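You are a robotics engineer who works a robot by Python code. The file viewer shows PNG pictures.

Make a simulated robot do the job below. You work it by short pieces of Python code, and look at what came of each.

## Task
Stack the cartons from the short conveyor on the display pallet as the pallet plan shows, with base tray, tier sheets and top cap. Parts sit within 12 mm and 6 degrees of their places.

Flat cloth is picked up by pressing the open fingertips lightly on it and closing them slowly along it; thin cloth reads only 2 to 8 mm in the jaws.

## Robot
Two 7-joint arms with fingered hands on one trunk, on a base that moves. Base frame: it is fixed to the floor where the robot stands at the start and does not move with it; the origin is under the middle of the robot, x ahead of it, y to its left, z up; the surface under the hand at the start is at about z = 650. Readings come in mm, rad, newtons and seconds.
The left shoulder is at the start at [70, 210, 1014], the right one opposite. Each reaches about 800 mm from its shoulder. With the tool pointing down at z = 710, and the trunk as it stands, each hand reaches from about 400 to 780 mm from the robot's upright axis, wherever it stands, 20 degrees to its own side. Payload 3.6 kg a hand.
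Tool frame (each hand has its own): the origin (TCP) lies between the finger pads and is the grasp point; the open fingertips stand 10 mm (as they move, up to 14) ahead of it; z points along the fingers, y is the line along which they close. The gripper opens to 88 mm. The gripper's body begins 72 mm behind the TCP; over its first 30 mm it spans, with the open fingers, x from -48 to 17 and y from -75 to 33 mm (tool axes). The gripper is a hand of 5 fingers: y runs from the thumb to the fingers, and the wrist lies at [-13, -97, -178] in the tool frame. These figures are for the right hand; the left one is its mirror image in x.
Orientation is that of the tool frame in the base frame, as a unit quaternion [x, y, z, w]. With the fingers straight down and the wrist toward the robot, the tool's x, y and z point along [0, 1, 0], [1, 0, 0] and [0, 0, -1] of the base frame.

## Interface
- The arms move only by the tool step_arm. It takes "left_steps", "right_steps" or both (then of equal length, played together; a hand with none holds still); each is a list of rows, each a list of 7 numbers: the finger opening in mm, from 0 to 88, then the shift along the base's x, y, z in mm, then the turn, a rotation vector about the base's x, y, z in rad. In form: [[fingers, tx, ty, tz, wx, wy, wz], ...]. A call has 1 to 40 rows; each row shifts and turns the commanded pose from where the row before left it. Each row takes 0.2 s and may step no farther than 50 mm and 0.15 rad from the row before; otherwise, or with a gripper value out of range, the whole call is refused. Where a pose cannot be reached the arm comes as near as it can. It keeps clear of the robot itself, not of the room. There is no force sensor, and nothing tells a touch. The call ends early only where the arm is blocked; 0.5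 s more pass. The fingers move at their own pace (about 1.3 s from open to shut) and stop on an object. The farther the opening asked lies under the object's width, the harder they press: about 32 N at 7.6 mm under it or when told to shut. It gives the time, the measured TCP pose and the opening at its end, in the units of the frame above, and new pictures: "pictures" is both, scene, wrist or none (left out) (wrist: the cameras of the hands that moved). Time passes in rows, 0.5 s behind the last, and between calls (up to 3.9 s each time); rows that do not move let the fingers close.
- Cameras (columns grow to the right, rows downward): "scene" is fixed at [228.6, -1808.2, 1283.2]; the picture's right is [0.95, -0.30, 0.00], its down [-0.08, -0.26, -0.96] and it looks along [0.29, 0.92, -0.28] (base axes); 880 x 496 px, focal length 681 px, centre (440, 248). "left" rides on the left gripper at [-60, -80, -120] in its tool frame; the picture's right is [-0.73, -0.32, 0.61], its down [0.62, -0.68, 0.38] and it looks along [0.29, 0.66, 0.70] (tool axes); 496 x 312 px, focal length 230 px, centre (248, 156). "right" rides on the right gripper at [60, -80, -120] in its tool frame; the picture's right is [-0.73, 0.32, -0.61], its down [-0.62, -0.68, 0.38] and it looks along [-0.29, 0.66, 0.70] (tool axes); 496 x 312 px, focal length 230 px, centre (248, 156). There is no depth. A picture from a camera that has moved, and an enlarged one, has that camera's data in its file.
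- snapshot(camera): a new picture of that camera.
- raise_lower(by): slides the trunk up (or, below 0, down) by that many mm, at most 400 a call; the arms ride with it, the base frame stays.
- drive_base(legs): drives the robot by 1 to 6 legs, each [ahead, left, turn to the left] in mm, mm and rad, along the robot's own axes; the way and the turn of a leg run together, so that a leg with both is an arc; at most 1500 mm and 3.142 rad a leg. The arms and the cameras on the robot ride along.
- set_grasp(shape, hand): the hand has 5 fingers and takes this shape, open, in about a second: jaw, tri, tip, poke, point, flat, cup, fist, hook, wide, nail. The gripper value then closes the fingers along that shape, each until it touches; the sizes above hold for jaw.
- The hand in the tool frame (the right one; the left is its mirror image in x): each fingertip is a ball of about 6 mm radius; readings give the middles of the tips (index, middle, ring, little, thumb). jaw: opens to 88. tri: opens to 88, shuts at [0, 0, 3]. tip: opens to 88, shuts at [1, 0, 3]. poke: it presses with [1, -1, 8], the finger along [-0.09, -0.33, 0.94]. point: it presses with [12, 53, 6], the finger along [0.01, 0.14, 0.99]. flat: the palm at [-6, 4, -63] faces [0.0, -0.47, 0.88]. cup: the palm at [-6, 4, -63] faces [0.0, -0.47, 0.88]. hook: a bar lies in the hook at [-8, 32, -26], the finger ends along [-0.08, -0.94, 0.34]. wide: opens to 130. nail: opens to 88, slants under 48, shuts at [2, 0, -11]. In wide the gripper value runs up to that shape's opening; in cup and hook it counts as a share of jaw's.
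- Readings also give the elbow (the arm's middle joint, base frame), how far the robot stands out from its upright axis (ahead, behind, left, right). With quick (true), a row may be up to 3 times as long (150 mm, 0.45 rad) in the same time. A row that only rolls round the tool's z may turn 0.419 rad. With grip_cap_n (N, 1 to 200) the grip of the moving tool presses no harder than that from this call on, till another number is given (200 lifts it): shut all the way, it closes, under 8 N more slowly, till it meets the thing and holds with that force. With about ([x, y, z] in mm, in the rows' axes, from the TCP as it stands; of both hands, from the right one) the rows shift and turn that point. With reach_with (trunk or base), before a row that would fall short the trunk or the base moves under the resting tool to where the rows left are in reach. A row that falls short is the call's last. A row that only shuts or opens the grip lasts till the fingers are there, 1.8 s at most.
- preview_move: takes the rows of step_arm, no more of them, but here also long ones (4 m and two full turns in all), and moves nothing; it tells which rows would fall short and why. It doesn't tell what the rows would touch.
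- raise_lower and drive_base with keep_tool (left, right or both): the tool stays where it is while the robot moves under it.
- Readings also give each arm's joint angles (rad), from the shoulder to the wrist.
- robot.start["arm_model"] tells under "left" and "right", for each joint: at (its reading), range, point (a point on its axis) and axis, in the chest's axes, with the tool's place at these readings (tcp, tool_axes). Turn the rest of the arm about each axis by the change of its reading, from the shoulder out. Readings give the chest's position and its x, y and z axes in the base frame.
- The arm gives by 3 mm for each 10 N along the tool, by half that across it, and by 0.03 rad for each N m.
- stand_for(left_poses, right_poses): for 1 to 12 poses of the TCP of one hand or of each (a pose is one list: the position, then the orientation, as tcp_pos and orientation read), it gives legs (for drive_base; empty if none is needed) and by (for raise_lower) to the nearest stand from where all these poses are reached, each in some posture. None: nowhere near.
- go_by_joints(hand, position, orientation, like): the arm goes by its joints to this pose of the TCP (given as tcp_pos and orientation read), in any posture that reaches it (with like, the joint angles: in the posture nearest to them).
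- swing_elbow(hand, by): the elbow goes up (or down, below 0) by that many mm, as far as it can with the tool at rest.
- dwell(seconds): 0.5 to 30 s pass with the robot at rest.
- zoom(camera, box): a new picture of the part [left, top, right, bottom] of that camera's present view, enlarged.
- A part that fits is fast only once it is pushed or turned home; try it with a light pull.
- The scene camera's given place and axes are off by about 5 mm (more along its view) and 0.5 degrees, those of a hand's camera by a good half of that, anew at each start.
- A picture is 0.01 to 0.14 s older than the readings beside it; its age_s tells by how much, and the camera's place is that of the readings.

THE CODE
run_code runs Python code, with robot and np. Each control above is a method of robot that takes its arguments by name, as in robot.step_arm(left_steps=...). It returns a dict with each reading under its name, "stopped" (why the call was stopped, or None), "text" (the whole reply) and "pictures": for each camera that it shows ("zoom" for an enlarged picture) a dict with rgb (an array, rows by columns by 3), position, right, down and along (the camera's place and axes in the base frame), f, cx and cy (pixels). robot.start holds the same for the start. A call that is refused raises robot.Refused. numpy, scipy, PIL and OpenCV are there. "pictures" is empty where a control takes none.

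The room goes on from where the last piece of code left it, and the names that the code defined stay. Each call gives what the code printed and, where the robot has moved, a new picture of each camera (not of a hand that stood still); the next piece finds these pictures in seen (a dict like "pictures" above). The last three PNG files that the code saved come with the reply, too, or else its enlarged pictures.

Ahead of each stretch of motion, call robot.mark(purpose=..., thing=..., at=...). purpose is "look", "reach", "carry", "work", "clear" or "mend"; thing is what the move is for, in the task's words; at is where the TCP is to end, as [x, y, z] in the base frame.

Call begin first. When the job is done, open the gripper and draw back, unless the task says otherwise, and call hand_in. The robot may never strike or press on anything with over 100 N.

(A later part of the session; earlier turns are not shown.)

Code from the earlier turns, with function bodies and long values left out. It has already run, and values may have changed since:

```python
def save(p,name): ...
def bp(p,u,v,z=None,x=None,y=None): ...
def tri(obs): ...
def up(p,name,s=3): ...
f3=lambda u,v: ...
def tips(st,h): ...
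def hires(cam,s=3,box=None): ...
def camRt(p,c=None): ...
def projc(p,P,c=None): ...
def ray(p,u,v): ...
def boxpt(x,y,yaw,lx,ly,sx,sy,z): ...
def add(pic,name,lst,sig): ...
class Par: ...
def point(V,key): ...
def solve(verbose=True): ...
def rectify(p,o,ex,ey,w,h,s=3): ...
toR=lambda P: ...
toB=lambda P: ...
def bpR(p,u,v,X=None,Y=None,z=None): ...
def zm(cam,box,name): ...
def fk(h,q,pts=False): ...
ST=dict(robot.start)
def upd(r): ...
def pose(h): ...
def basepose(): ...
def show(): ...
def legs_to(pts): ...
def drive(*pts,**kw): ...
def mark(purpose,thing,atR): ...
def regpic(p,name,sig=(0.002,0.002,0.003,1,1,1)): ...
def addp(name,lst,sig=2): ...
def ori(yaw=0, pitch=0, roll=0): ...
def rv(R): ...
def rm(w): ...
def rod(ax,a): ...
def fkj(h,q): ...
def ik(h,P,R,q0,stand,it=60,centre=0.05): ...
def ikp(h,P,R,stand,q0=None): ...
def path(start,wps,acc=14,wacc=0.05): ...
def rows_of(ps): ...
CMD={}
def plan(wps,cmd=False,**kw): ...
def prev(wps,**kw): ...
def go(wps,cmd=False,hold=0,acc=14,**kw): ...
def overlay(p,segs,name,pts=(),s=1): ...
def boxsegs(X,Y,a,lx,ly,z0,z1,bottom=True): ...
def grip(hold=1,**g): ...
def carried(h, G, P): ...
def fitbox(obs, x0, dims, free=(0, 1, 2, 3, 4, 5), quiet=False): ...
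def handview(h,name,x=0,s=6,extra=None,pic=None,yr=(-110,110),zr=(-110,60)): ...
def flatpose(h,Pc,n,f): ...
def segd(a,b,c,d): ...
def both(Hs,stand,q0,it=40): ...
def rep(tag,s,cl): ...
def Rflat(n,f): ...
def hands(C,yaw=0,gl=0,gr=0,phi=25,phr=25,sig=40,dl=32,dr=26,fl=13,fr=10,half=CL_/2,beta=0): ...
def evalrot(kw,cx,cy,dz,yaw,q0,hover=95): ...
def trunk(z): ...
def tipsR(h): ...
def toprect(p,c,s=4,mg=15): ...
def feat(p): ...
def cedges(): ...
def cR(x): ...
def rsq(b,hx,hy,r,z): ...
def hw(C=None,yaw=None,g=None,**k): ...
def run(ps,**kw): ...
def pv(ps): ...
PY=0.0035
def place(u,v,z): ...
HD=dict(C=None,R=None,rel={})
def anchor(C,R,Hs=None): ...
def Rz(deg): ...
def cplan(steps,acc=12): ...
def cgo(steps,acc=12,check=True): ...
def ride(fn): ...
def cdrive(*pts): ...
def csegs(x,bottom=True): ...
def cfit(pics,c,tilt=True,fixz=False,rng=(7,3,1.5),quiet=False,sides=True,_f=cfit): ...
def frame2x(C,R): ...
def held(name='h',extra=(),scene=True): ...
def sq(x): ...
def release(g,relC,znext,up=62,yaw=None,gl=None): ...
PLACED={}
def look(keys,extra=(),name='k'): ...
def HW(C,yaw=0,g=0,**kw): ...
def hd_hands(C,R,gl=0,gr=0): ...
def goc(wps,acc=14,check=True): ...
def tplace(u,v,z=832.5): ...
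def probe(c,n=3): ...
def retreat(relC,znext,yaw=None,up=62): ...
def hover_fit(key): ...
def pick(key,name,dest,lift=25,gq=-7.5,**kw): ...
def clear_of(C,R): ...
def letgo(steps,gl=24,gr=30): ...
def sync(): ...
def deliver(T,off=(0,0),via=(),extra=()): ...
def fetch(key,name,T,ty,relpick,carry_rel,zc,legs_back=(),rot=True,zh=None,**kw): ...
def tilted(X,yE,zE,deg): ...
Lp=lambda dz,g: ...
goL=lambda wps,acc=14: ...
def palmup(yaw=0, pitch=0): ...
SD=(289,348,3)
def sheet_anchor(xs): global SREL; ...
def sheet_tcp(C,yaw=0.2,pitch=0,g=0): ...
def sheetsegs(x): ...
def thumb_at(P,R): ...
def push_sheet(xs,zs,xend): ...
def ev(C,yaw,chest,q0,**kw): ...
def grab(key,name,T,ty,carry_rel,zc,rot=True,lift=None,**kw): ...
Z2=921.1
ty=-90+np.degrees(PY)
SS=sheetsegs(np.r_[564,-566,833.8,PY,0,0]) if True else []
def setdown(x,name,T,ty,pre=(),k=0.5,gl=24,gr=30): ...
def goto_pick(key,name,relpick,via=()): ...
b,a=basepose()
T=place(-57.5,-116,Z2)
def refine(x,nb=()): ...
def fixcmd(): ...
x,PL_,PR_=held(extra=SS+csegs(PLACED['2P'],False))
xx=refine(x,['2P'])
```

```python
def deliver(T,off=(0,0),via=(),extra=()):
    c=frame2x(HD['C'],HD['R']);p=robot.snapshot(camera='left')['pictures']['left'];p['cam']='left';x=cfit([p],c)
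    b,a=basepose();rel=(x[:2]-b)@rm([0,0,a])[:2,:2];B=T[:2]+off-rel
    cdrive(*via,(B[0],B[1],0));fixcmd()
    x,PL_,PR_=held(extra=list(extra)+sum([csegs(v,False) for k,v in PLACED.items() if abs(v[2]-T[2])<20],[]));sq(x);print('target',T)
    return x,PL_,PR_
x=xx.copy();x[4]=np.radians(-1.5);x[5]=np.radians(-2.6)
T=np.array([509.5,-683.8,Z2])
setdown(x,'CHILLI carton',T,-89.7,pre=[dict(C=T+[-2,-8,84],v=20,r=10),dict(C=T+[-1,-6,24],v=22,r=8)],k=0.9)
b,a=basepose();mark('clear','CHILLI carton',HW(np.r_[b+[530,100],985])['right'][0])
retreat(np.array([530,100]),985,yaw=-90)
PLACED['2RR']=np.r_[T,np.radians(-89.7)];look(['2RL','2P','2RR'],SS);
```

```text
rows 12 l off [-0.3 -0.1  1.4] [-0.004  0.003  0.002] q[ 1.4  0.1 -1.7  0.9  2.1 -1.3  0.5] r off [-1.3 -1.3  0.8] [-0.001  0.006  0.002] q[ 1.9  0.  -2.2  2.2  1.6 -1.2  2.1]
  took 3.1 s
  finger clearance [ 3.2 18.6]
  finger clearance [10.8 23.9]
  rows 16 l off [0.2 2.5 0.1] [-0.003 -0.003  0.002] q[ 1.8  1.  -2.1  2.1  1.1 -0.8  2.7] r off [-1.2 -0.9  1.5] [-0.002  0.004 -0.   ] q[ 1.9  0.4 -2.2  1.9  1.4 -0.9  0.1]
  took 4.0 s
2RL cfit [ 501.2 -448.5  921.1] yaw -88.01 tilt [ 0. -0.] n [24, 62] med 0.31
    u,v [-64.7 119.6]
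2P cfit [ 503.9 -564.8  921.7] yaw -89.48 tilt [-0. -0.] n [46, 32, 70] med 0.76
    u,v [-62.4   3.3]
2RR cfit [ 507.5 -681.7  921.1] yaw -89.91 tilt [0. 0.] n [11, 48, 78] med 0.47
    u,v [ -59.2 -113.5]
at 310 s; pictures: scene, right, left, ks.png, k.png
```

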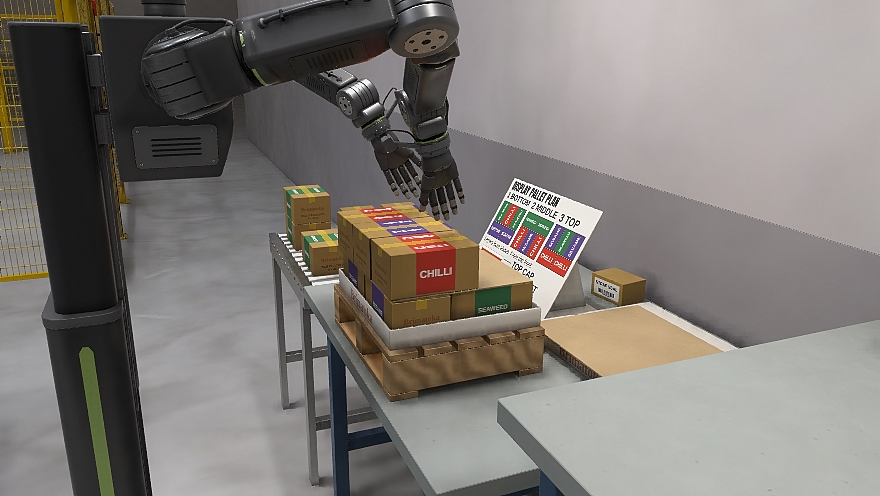

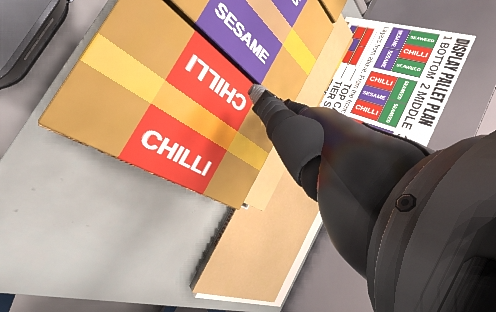

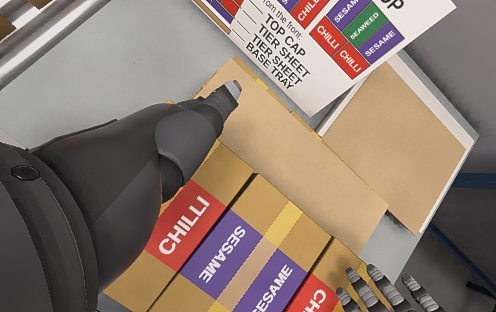

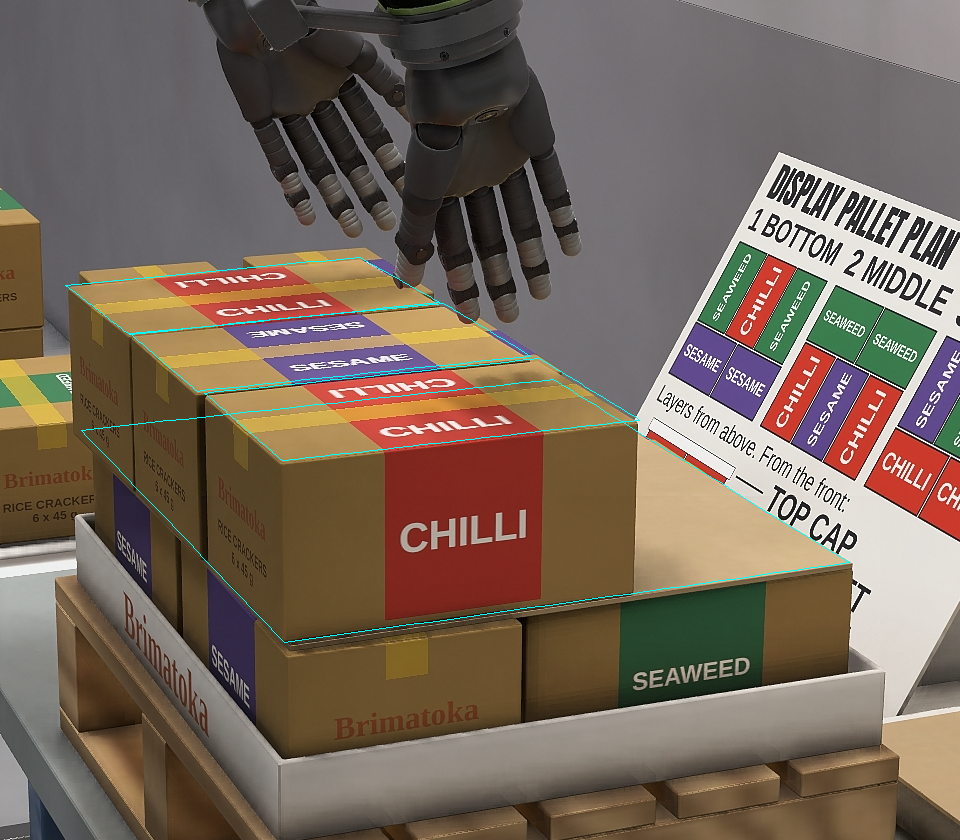

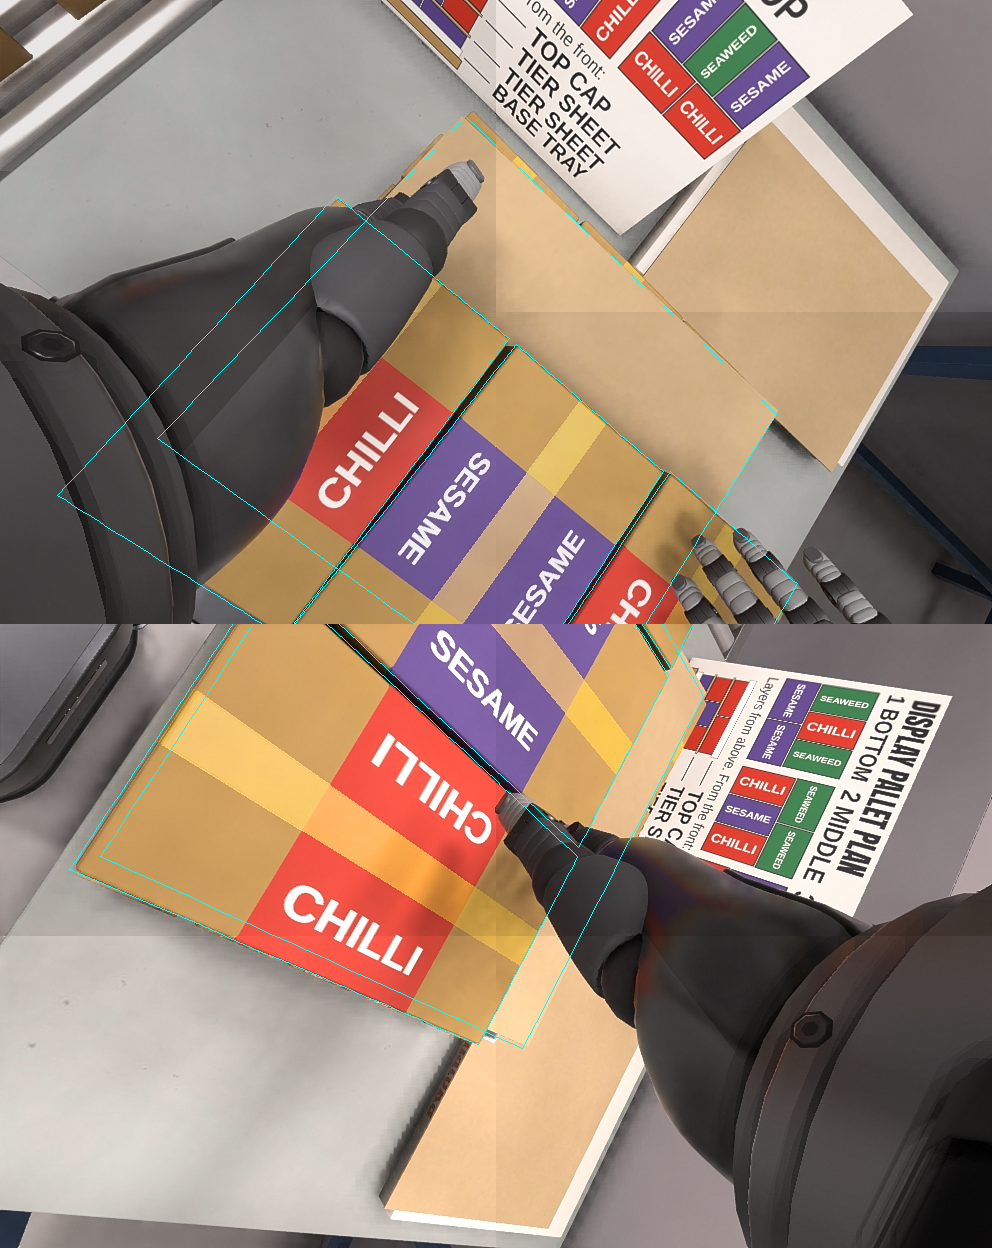

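```python
goto_pick('BG1','SEAWEED carton',(530,100))
T=place(88,89.5,Z2);ty0=np.degrees(PY)
grab('BG1','SEAWEED carton',T,ty0,(600,-70),1024,rot=False,fr=7)
x,PL_,PR_=deliver(T,(7,0),extra=SS)
xx=refine(x,['2P','2RL'])
```

```text
base [-36.9 212. ] -0.001 None took 4.9 s
cfit [487.3 304.4 820.8] yaw -0.31 tilt [-0.  0.] n [50, 58] med 0.90
  was [488.4 307.4 819.4] 0.4
  rows 10 l off [-0.8  3.1  0.5] [ 0.013 -0.001  0.005] q[ 1.1  0.8 -1.7  1.8  0.7 -0.7  2.7] r off [-0.8 -0.7 -0. ] [-0.003 -0.007 -0.004] q[ 1.5  0.3 -2.2  1.6  1.1 -0.8  0.2]
  took 2.5 s
  rows 12 l off [ 2.3  5.9 -1.2] [0.022 0.001 0.003] q[ 1.5  0.4 -1.5  1.6  1.1 -1.2  2.7] r off [ 0.2 -7.9 -1.9] [-0.017  0.003 -0.012] q[ 1.9  0.7 -2.1  1.6  1.6 -1.  -0.5]
  took 3.5 s
cfit [ 563.3  140.8 1024.6] yaw -0.70 tilt [6.2 0.3] n [50] med 0.21
  base [  60.4 -408.5] -0.003 None took 5.0 s
  cmd shift [3.5 0.8 0. ]
cfit [ 663.  -477.5 1019.6] yaw -1.78 tilt [ 0.2 -3.9] n [34, 44] med 0.51
cfit [ 663.2 -479.1 1020. ] yaw -1.04 tilt [ 4.7 -4.8] n [50] med 0.09
cmd [ 663.8 -478.9 1024. ] [-0.11  0.    0.  ]
  left tips in carton frame [[25.7, 89.9, -15.2], [12.8, 91.9, -31.8], [-7.4, 92.1, -31.9], [-32.4, 88.7, -21.6], [29.9, 80.8, 29.6]] give [-0.1  0.1 -0.1  0.3  0. ]
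  right tips in carton frame [[-13.9, -93.1, -29.0], [8.3, -91.9, -34.7], [23.0, -99.5, -23.4], [36.8, -111.3, -1.9], [-46.9, -107.5, -4.2]] give [-2.1 -1.3  0.6  0.6 -1.1]
target [ 653.986 -478.093  921.1  ]
['right']
cfit [ 663.2 -477.  1019.1] yaw -2.64 tilt [-0.7 -5.5] n [41] med 0.36
['left', 'right', 'scene']
cfit [ 663.  -477.4 1019.7] yaw -1.80 tilt [ 0.2 -3.9] n [34, 44, 44] med 0.51
2P left cfit [ 504.1 -566.8  921.7] yaw -89.91 tilt [ 0. -0.] n [5] med 0.01
2P right cfit [ 503.8 -565.2  921.7] yaw -89.92 tilt [-0.  0.] n [23] med 0.19
2RL left cfit [ 501.7 -450.6  921.1] yaw -88.39 tilt [-0.  0.] n [23] med 0.28
2RL right cfit [ 501.2 -448.5  921.1] yaw -88.01 tilt [0. 0.] n []
at 326 s; pictures: scene, right, left, h.png, s.png
```

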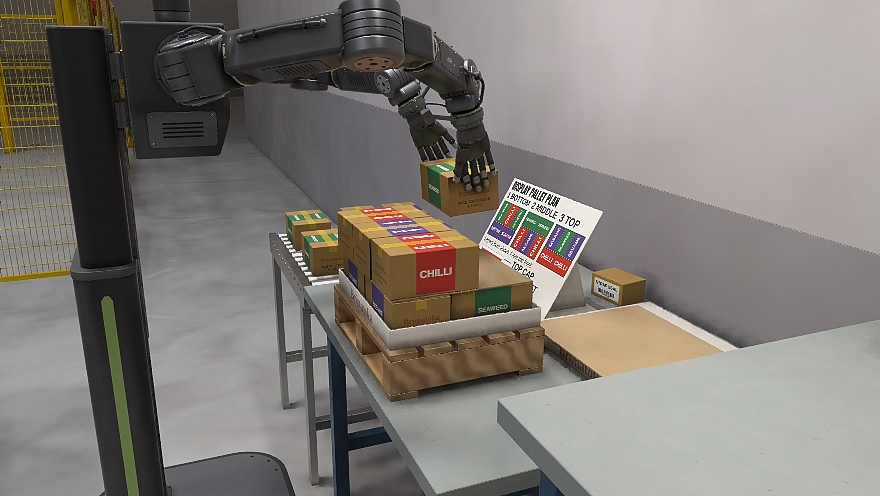

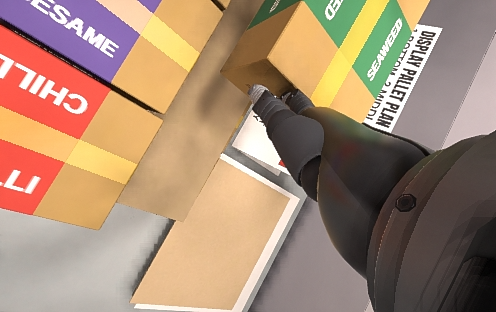

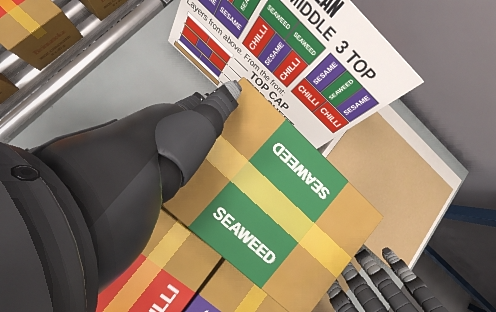

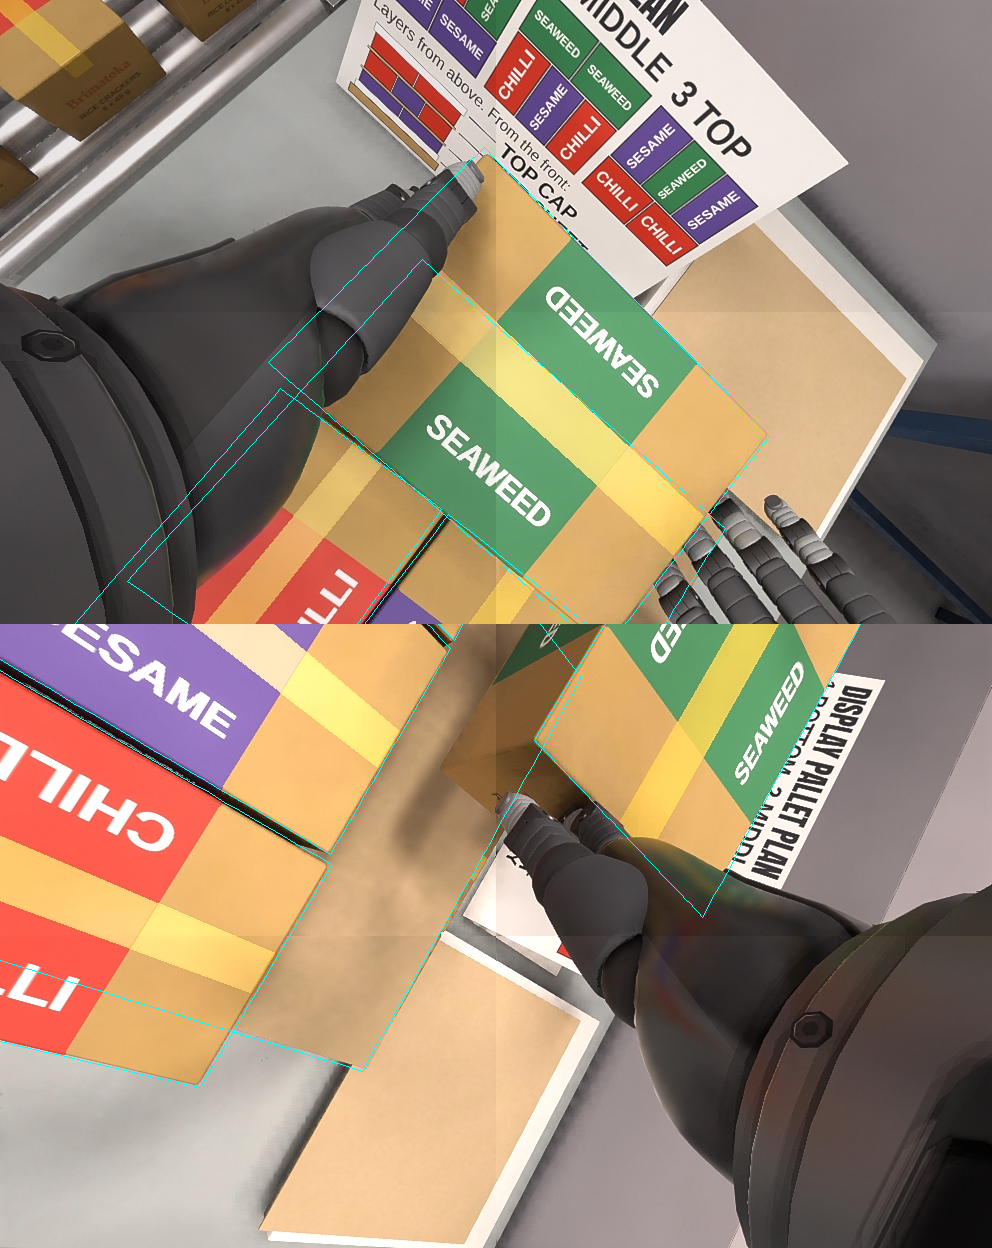

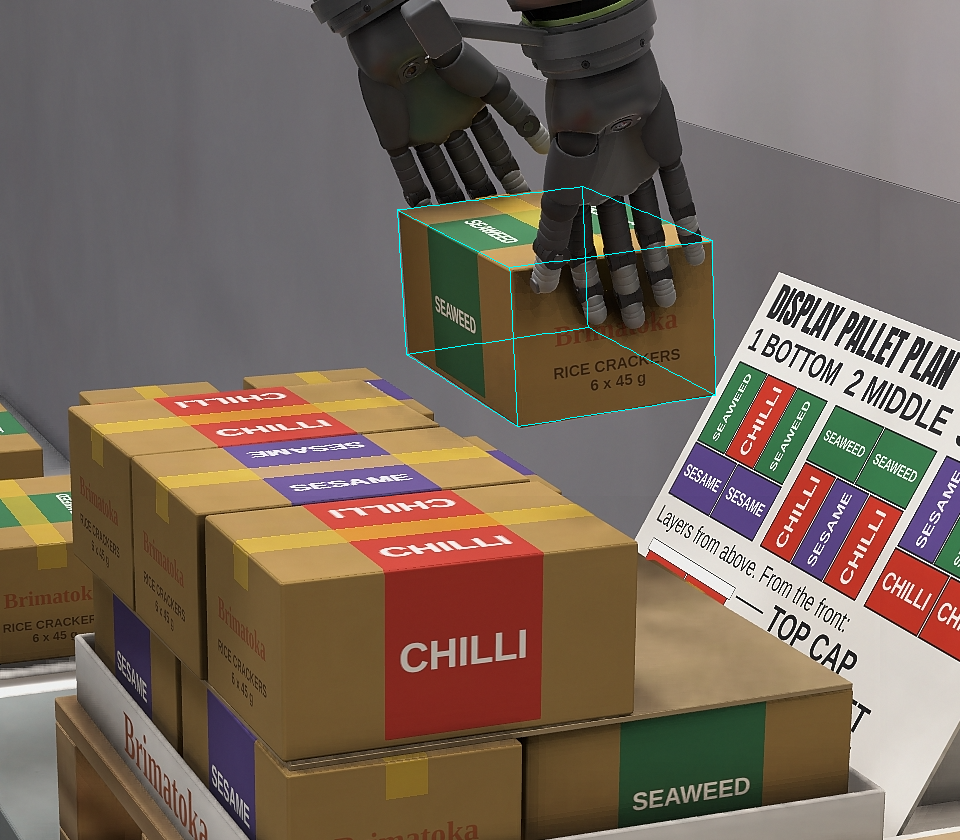

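```python
x=xx.copy();x[3]=np.radians(-1.5);x[4]=np.radians(1.0);x[5]=np.radians(-4.3)
T=np.array([653.5,-479.0,Z2])
setdown(x,'SEAWEED carton',T,0.2,pre=[dict(C=T+[8,0,84],v=20,r=10),dict(C=T+[5,0,24],v=22,r=8)],k=0.9)
b,a=basepose();mark('clear','SEAWEED carton',HW(np.r_[b+[520,60],985])['right'][0])
retreat(np.array([520,60]),985)
PLACED['2GL']=np.r_[T,0];look(['2RL','2P','2GL'],SS);
```

```text
rows 12 l off [-1.1  1.8 -0.9] [ 0.001 -0.001  0.003] q[ 1.3  0.4 -1.6  1.6  1.  -1.   2.7] r off [1.  0.9 0.2] [ 0.001 -0.003  0.006] q[ 1.7  0.7 -2.1  1.5  1.6 -0.9 -0.7]
  took 3.9 s
  finger clearance [13.5 22.5]
  rows 8 l off [-0.5  2.3 -2. ] [-0.002  0.002  0.004] q[ 1.4  0.9 -1.6  2.1  1.  -1.   2.7] r off [-0.   2.5  1.5] [-0.002  0.001  0.013] q[ 1.8  0.6 -2.1  1.9  1.3 -1.   0. ]
  took 2.6 s
2RL cfit [ 502.  -448.4  921. ] yaw -88.49 tilt [-0. -0.] n [31, 47, 69] med 0.44
    u,v [-63.8 119.8]
2P cfit [ 504.8 -564.5  920.4] yaw -89.92 tilt [0. 0.] n [50, 66] med 0.54
    u,v [-61.4   3.7]
2GL cfit [ 652.9 -482.8  921.1] yaw -0.70 tilt [0. 0.] n [50, 35, 59] med 0.72
    u,v [86.9 84.8]
at 332 s; pictures: scene, right, left, ks.png, k.png
```

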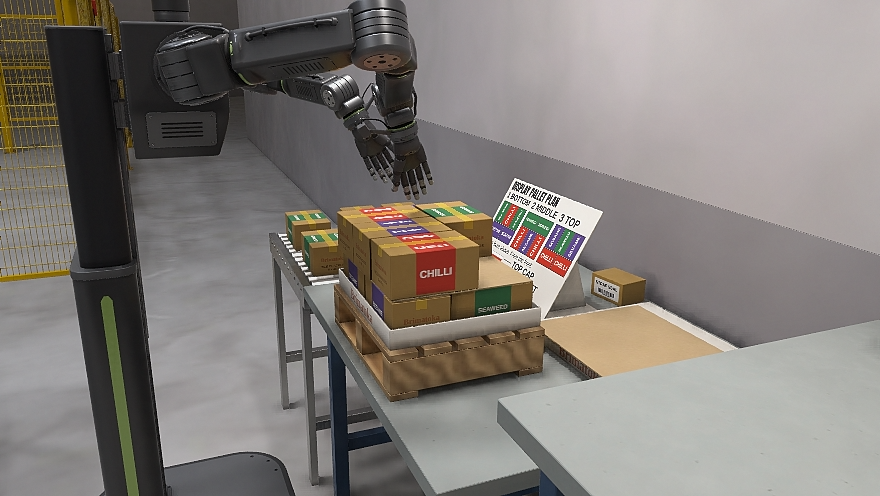

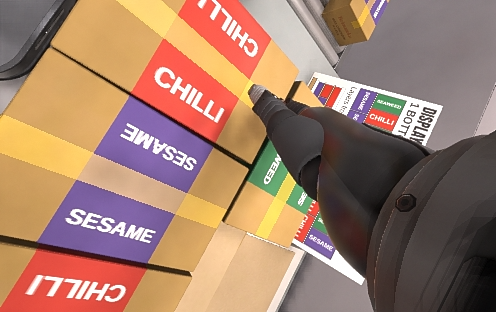

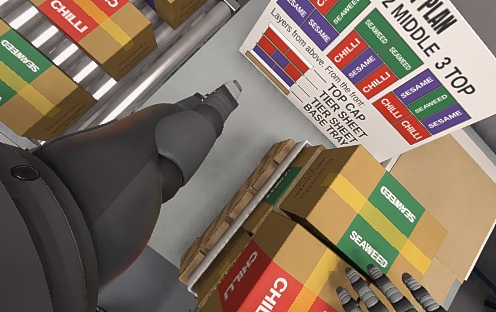

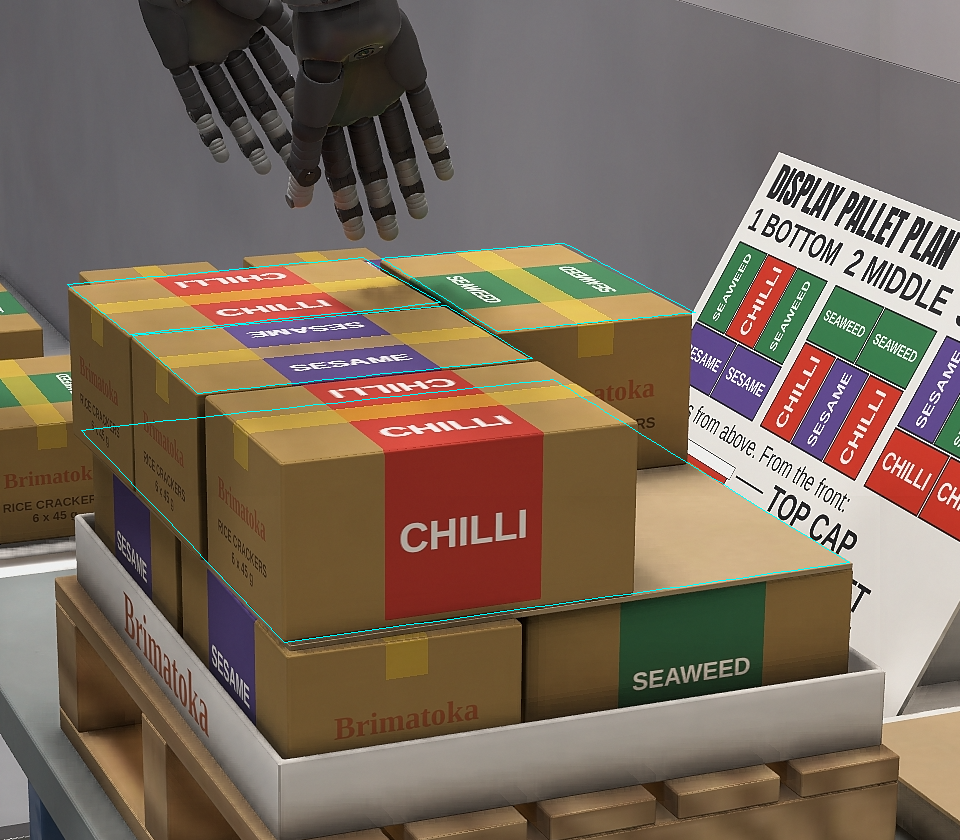

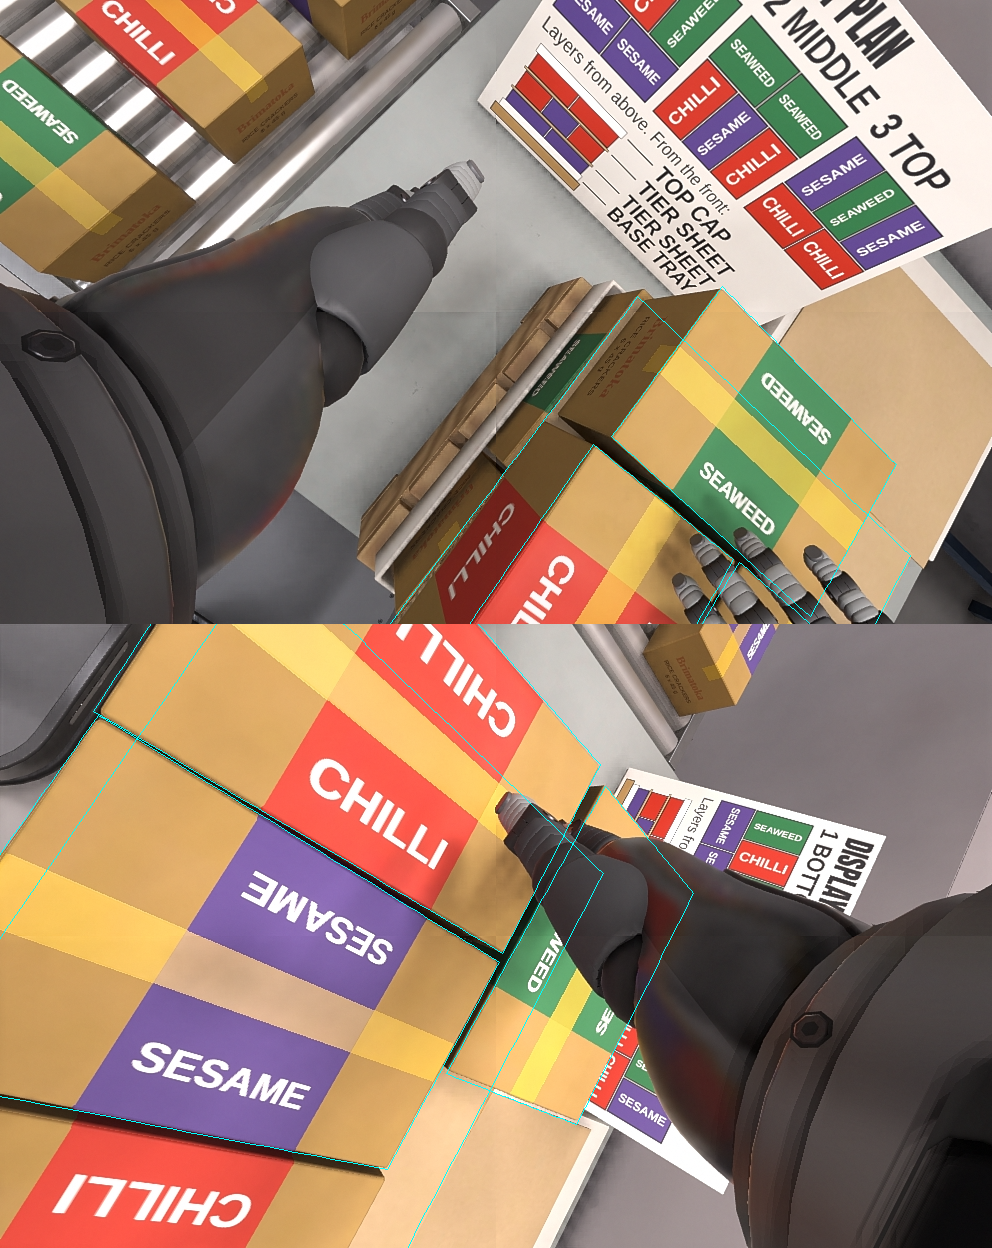

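```python
goto_pick('FG0','SEAWEED carton',(520,60))
T=place(89,-2-86.75-26,Z2)
grab('FG0','SEAWEED carton',T,ty0,(600,-70),1024,rot=False,fr=5,lift=900)
x,PL_,PR_=deliver(T,(7,-2),extra=SS)
xx=refine(x,['2GL','2RR'])
```

```text
base [-32.6 -16.1] 0.007 None took 3.0 s
cfit [488.8  47.2 736.7] yaw -1.22 tilt [-0. -0.] n [50, 52] med 1.04
  was [487.9  47.5 735.3] -0.64
  rows 13 l off [1.7 3.8 0.4] [ 0.01  -0.006  0.009] q[ 0.8  0.6 -1.6  1.5  0.6 -0.7  2.7] r off [-1.3 -3.3  0.9] [-0.002  0.001 -0.003] q[ 1.2  0.3 -2.1  1.4  0.9 -0.8  0.2]
  took 3.2 s
  rows 14 l off [ 3.6  2.3 -0.8] [ 0.017 -0.     0.012] q[ 1.4  0.4 -1.4  1.6  1.  -1.3  2.7] r off [-1.2 -7.  -2.7] [-0.02   0.006 -0.011] q[ 1.8  0.8 -2.   1.6  1.5 -1.1 -0.5]
  took 3.6 s
cfit [ 566.1  -89.7 1023.4] yaw -0.70 tilt [ 7.8 -1.8] n [50] med 0.16
  base [  64.3 -608.3] -0.003 None took 4.0 s
  cmd shift [ 2.5 -1.9  0. ]
cfit [ 664.3 -686.3 1020.9] yaw -1.46 tilt [ 1.2 -1.1] n [34, 50] med 0.52
cfit [ 664.4 -688.5 1019.8] yaw -0.93 tilt [ 4.6 -1.7] n [50] med 0.11
cmd [ 666.1 -686.1 1024. ] [-0.57  0.    0.  ]
  left tips in carton frame [[28.2, 88.7, -15.9], [17.2, 91.6, -34.7], [-4.1, 91.5, -35.9], [-29.3, 89.4, -26.5], [31.2, 81.6, 28.1]] give [ 0.9  0.2  0.4 -0.   0. ]
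  right tips in carton frame [[-14.8, -92.7, -31.6], [6.8, -92.8, -35.4], [20.9, -97.5, -22.2], [33.5, -109.4, 0.0], [-50.0, -104.3, -6.2]] give [ 0.8  1.9  0.6  0.6 -1.1]
target [ 655.701 -682.338  921.1  ]
['right']
cfit [ 665.  -685.5 1020.1] yaw -2.33 tilt [ 0.6 -2.6] n [50] med 0.33
['left', 'right', 'scene']
cfit [ 664.2 -686.2 1020.8] yaw -1.50 tilt [ 1.1 -1.2] n [34, 50, 54] med 0.69
2GL left cfit [ 652.7 -482.8  921.1] yaw -0.17 tilt [-0. -0.] n [45] med 0.47
2GL right cfit [ 652.9 -482.8  921.1] yaw -0.70 tilt [0. 0.] n [] 
2RR left cfit [ 507.4 -684.   921.1] yaw -89.94 tilt [0. 0.] n [24] med 0.05
2RR right cfit [ 507.7 -681.7  921.1] yaw -89.85 tilt [-0. -0.] n [7] med 0.41
at 346 s; pictures: scene, right, left, h.png, s.png
```

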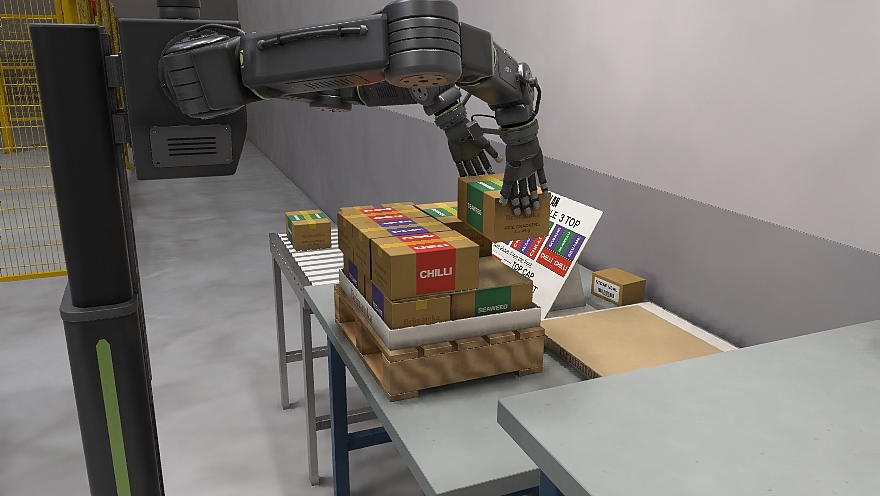

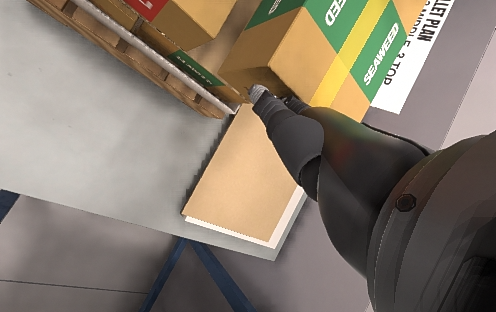

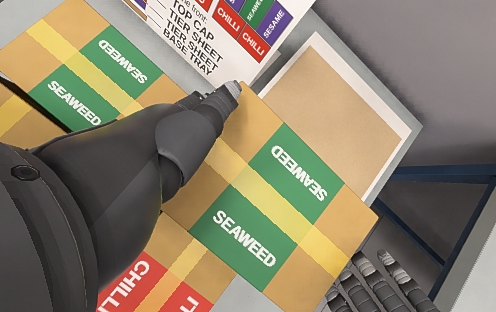

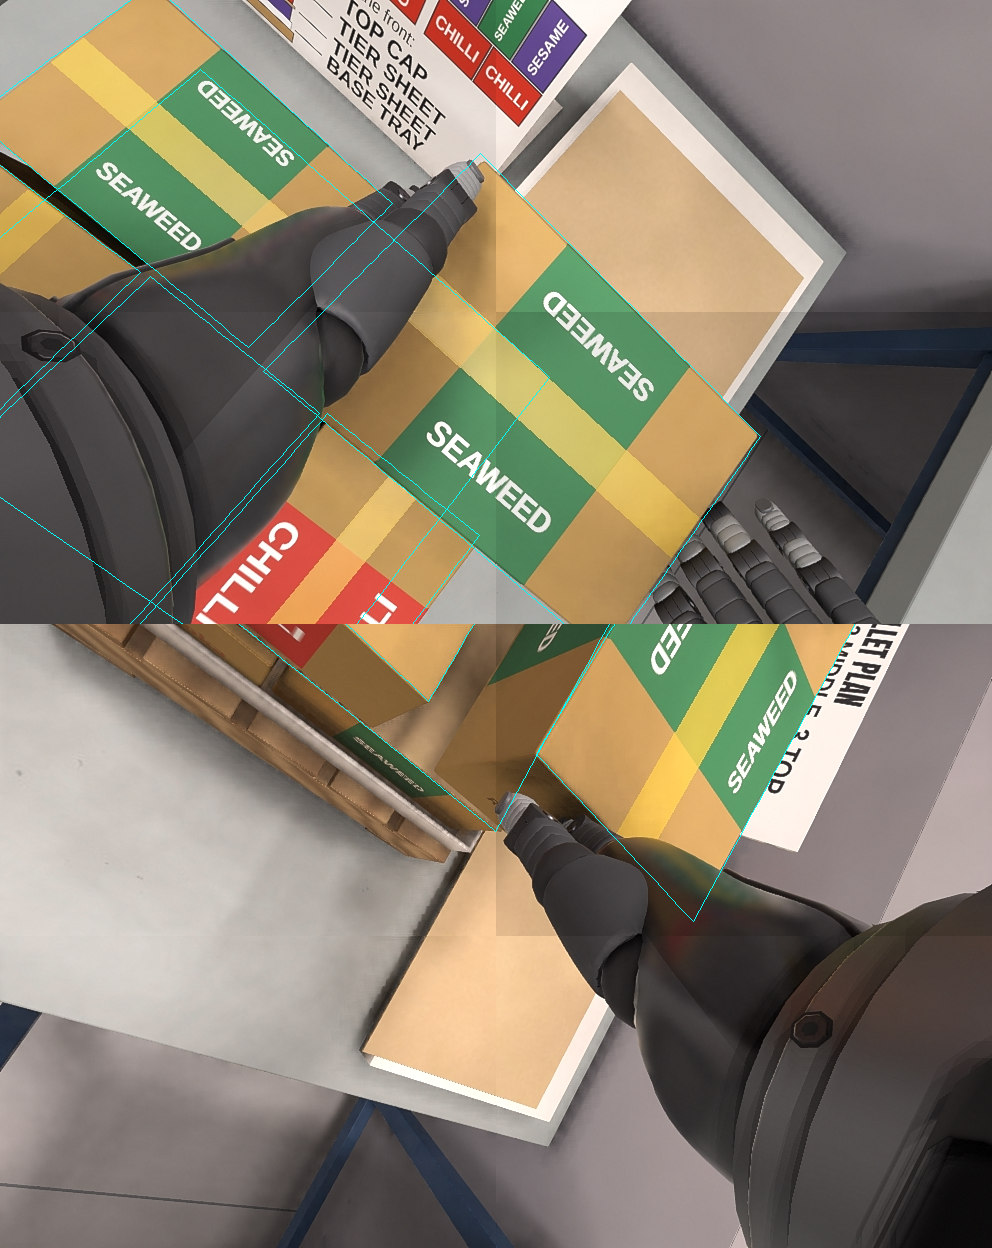

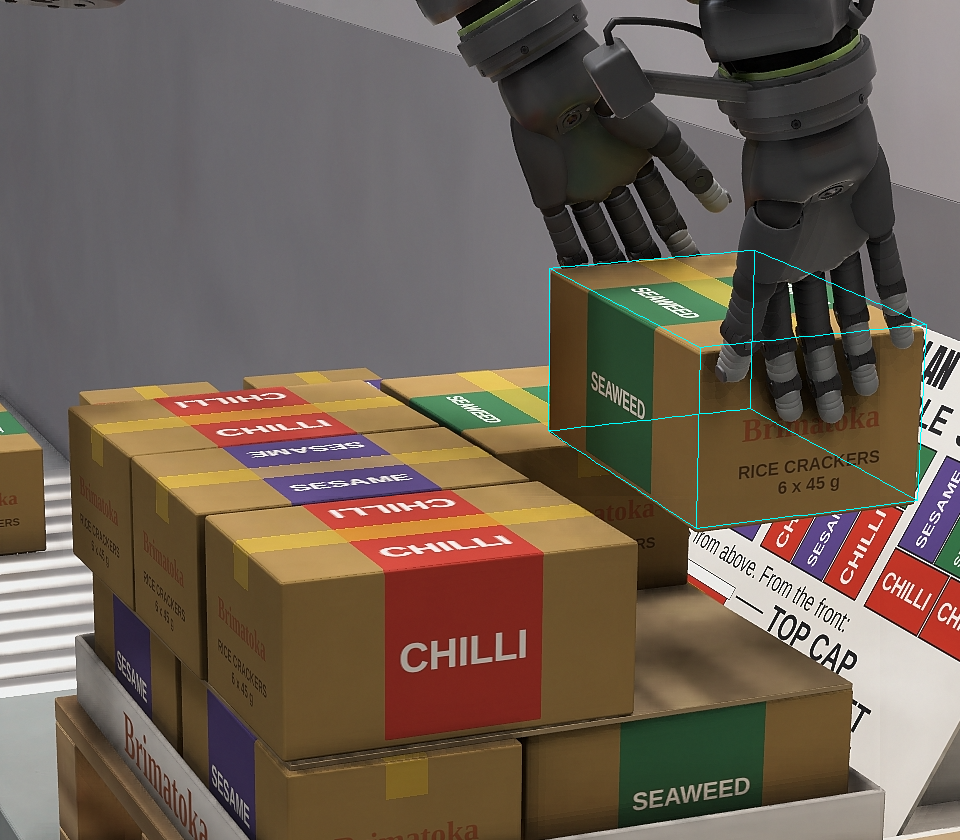

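```python
x=xx.copy();x[3]=np.radians(-1.5);x[4]=np.radians(1.5);x[5]=np.radians(-1.5)
T=np.array([656,-682.5,Z2])
setdown(x,'SEAWEED carton',T,0.2,pre=[dict(C=T+[7,-3,84],v=20,r=10),dict(C=T+[4,-1,24],v=22,r=8)],k=0.9,gl=17,gr=22)
mark('clear','SEAWEED carton',CMD['left'][0]+[0,0,75])
goL([dict(left=(CMD['left'][0]+[0,0,75],CMD['left'][1],0),v=30)])
PLACED['2GR']=np.r_[T,0];look(['2GL','2GR','2RR'],SS);sq(PLACED['2GR'])
```

```text
rows 11 l off [-0.9  1.4  0.4] [-0.002 -0.001  0.005] q[ 1.2  0.4 -1.5  1.6  0.9 -1.1  2.7] r off [-1.6 -0.2 -0.8] [0.005 0.001 0.002] q[ 1.6  0.8 -2.   1.5  1.4 -0.9 -0.6]
  took 3.7 s
  finger clearance [ 7.4 14. ]
  rows 5 l off [-1.4  1.   0.5] [-0.001  0.     0.008] q[ 1.3  0.4 -1.4  1.6  1.  -1.2  2.7]
2GL cfit [ 651.1 -481.7  921.1] yaw -0.15 tilt [-0. -0.] n [46, 63] med 0.38
    u,v [85.1 85.9]
2GR cfit [ 652.4 -684.3  921.7] yaw 0.92 tilt [-0.  0.] n [50, 37, 46] med 0.61
    u,v [  85.7 -116.7]
2RR cfit [ 506.3 -684.   921.4] yaw -89.95 tilt [0. 0.] n [23, 82] med 0.28
    u,v [ -60.4 -115.9]
  left tips in carton frame [[31.9, 102.3, 56.7], [20.1, 104.0, 39.0], [-1.2, 104.4, 37.9], [-25.9, 104.0, 47.6], [34.3, 95.1, 101.9]] give [-0.1  0.2  0.4 -0.9  0. ]
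  right tips in carton frame [[-13.3, -104.3, -28.2], [8.2, -103.7, -31.2], [22.3, -111.4, -19.2], [34.9, -123.8, 2.7], [-48.5, -118.2, -3.3]] give [-1.1 -1.   0.6  0.6 -1.1]
at 351 s; pictures: scene, right, left, ks.png, k.png
```

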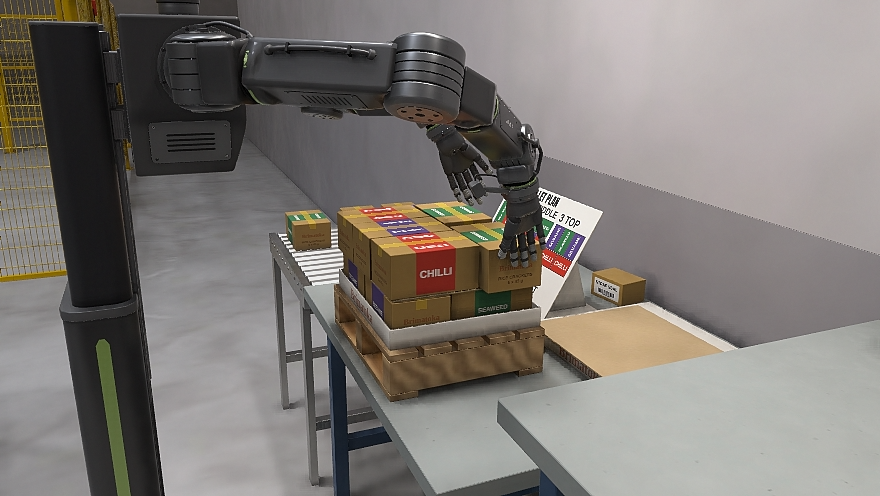

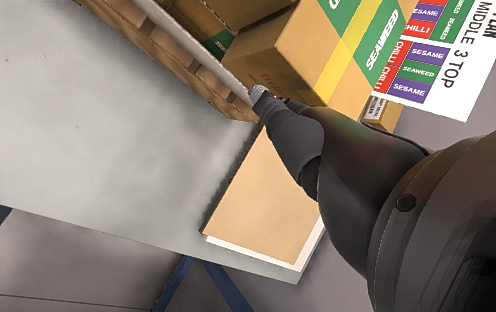

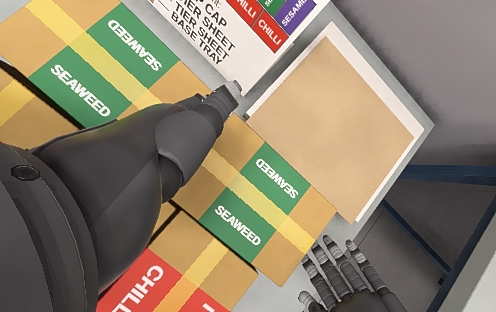

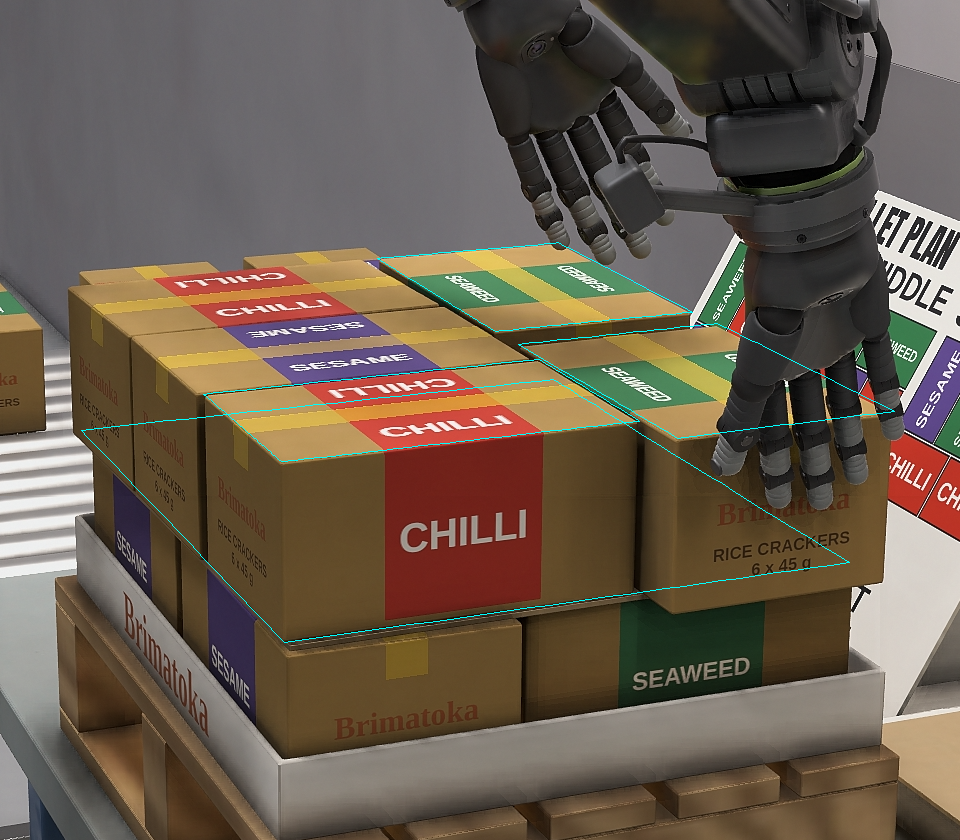

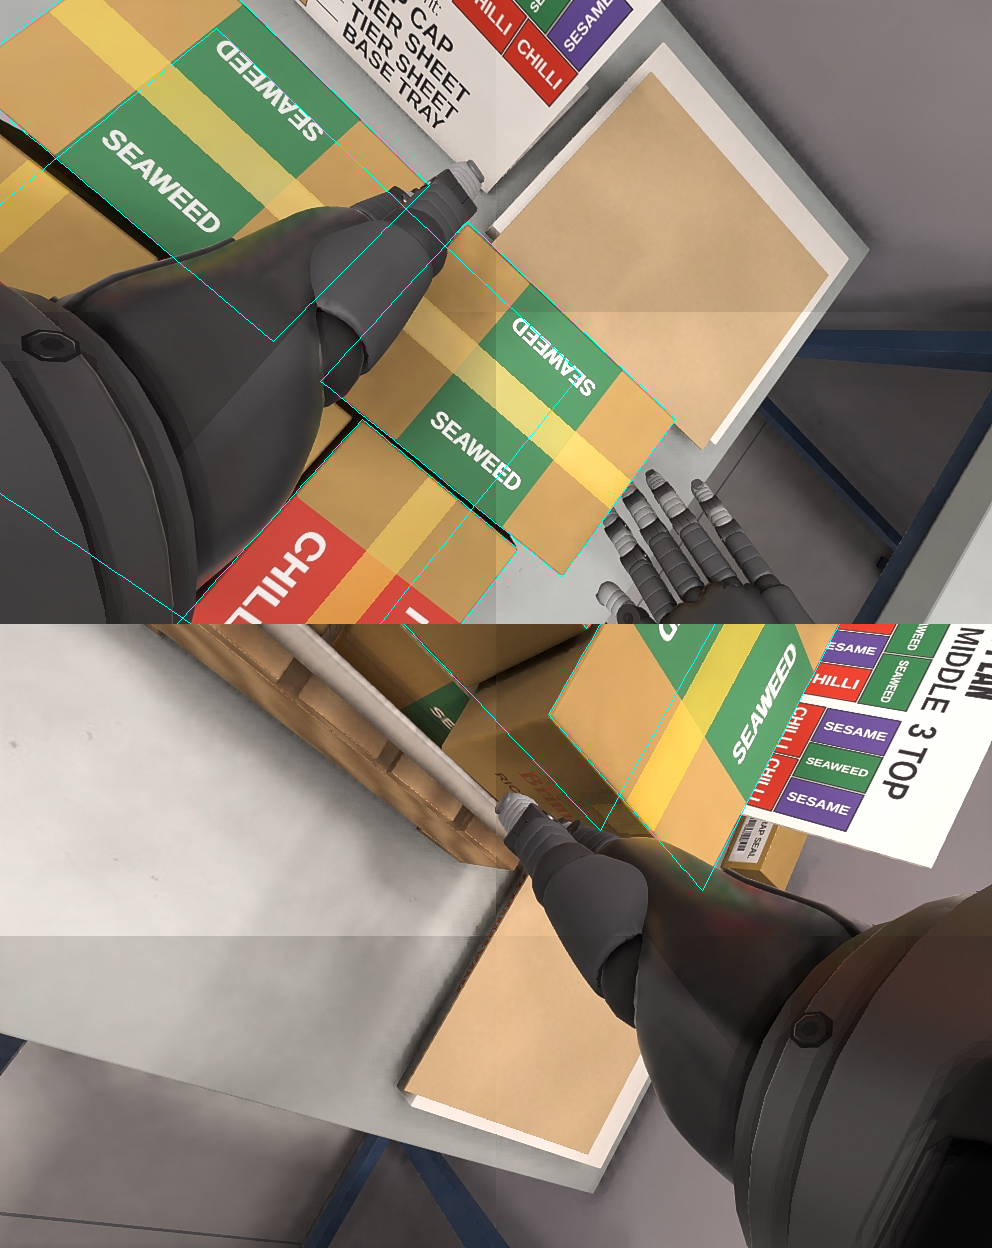

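```python
PL_=hires('left',3);PR_=hires('right',3);PS_=hires('scene',4,[500,270,780,420])
s2=np.r_[775+SD[0]/2,-801,691.5,0,0,0]
CAPD=(313,371,40);sg=sheetsegs(s2)+boxsegs(950,-801,0,313,371,651,691)
overlay(PL_,sg,'a.png');overlay(PR_,sg,'b.png');overlay(PS_,sg,'s.png')
b,a=basepose();print(b)
for st in[(b[0],b[1],0,1100),(b[0],b[1],0,1140),(150,-640,0,1187),(150,-640,0,1232),(200,-640,0,1232)]:
    print(st);ikp('right',[785,-832,693],palmup(6,-8),st,[1.13,0.77,-1.82,1.5,0.39,-1.25,-1.5])
```

```text
[  64.285 -608.322]
(np.float64(64.28526608723317), np.float64(-608.3215059194387), 0, 1100)
right [ 785 -832  693] err 0.0 0.000 marg 0.69 q [ 1.16  0.43 -1.88  0.86  0.71 -0.34 -2.02] elb [ 395. -921.  977.] wr [ 622. -837.  814.]
(np.float64(64.28526608723317), np.float64(-608.3215059194387), 0, 1140)
right [ 785 -832  693] err 0.0 0.000 marg 0.54 q [ 1.1   0.29 -2.02  0.58  0.86 -0.18 -2.05] elb [ 395. -880.  994.] wr [ 622. -837.  814.]
(150, -640, 0, 1187)
right [ 785 -832  693] err 0.0 0.000 marg 0.77 q [ 0.93  0.46 -1.8   1.01  0.07 -0.47 -1.5 ] elb [ 445. -960. 1011.] wr [ 622. -837.  814.]
(150, -640, 0, 1232)
right [ 785 -832  693] err 0.0 0.000 marg 0.66 q [ 0.83  0.31 -1.76  0.69 -0.08 -0.31 -1.39] elb [ 436. -916. 1025.] wr [ 622. -837.  814.]
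(200, -640, 0, 1232)
right [ 785 -832  693] err 0.0 0.000 marg 0.77 q [ 0.81  0.47 -1.8   1.03 -0.18 -0.5  -1.29] elb [ 471. -963. 1030.] wr [ 622. -837.  814.]
at 351 s; pictures: a.png, b.png, s.png
```

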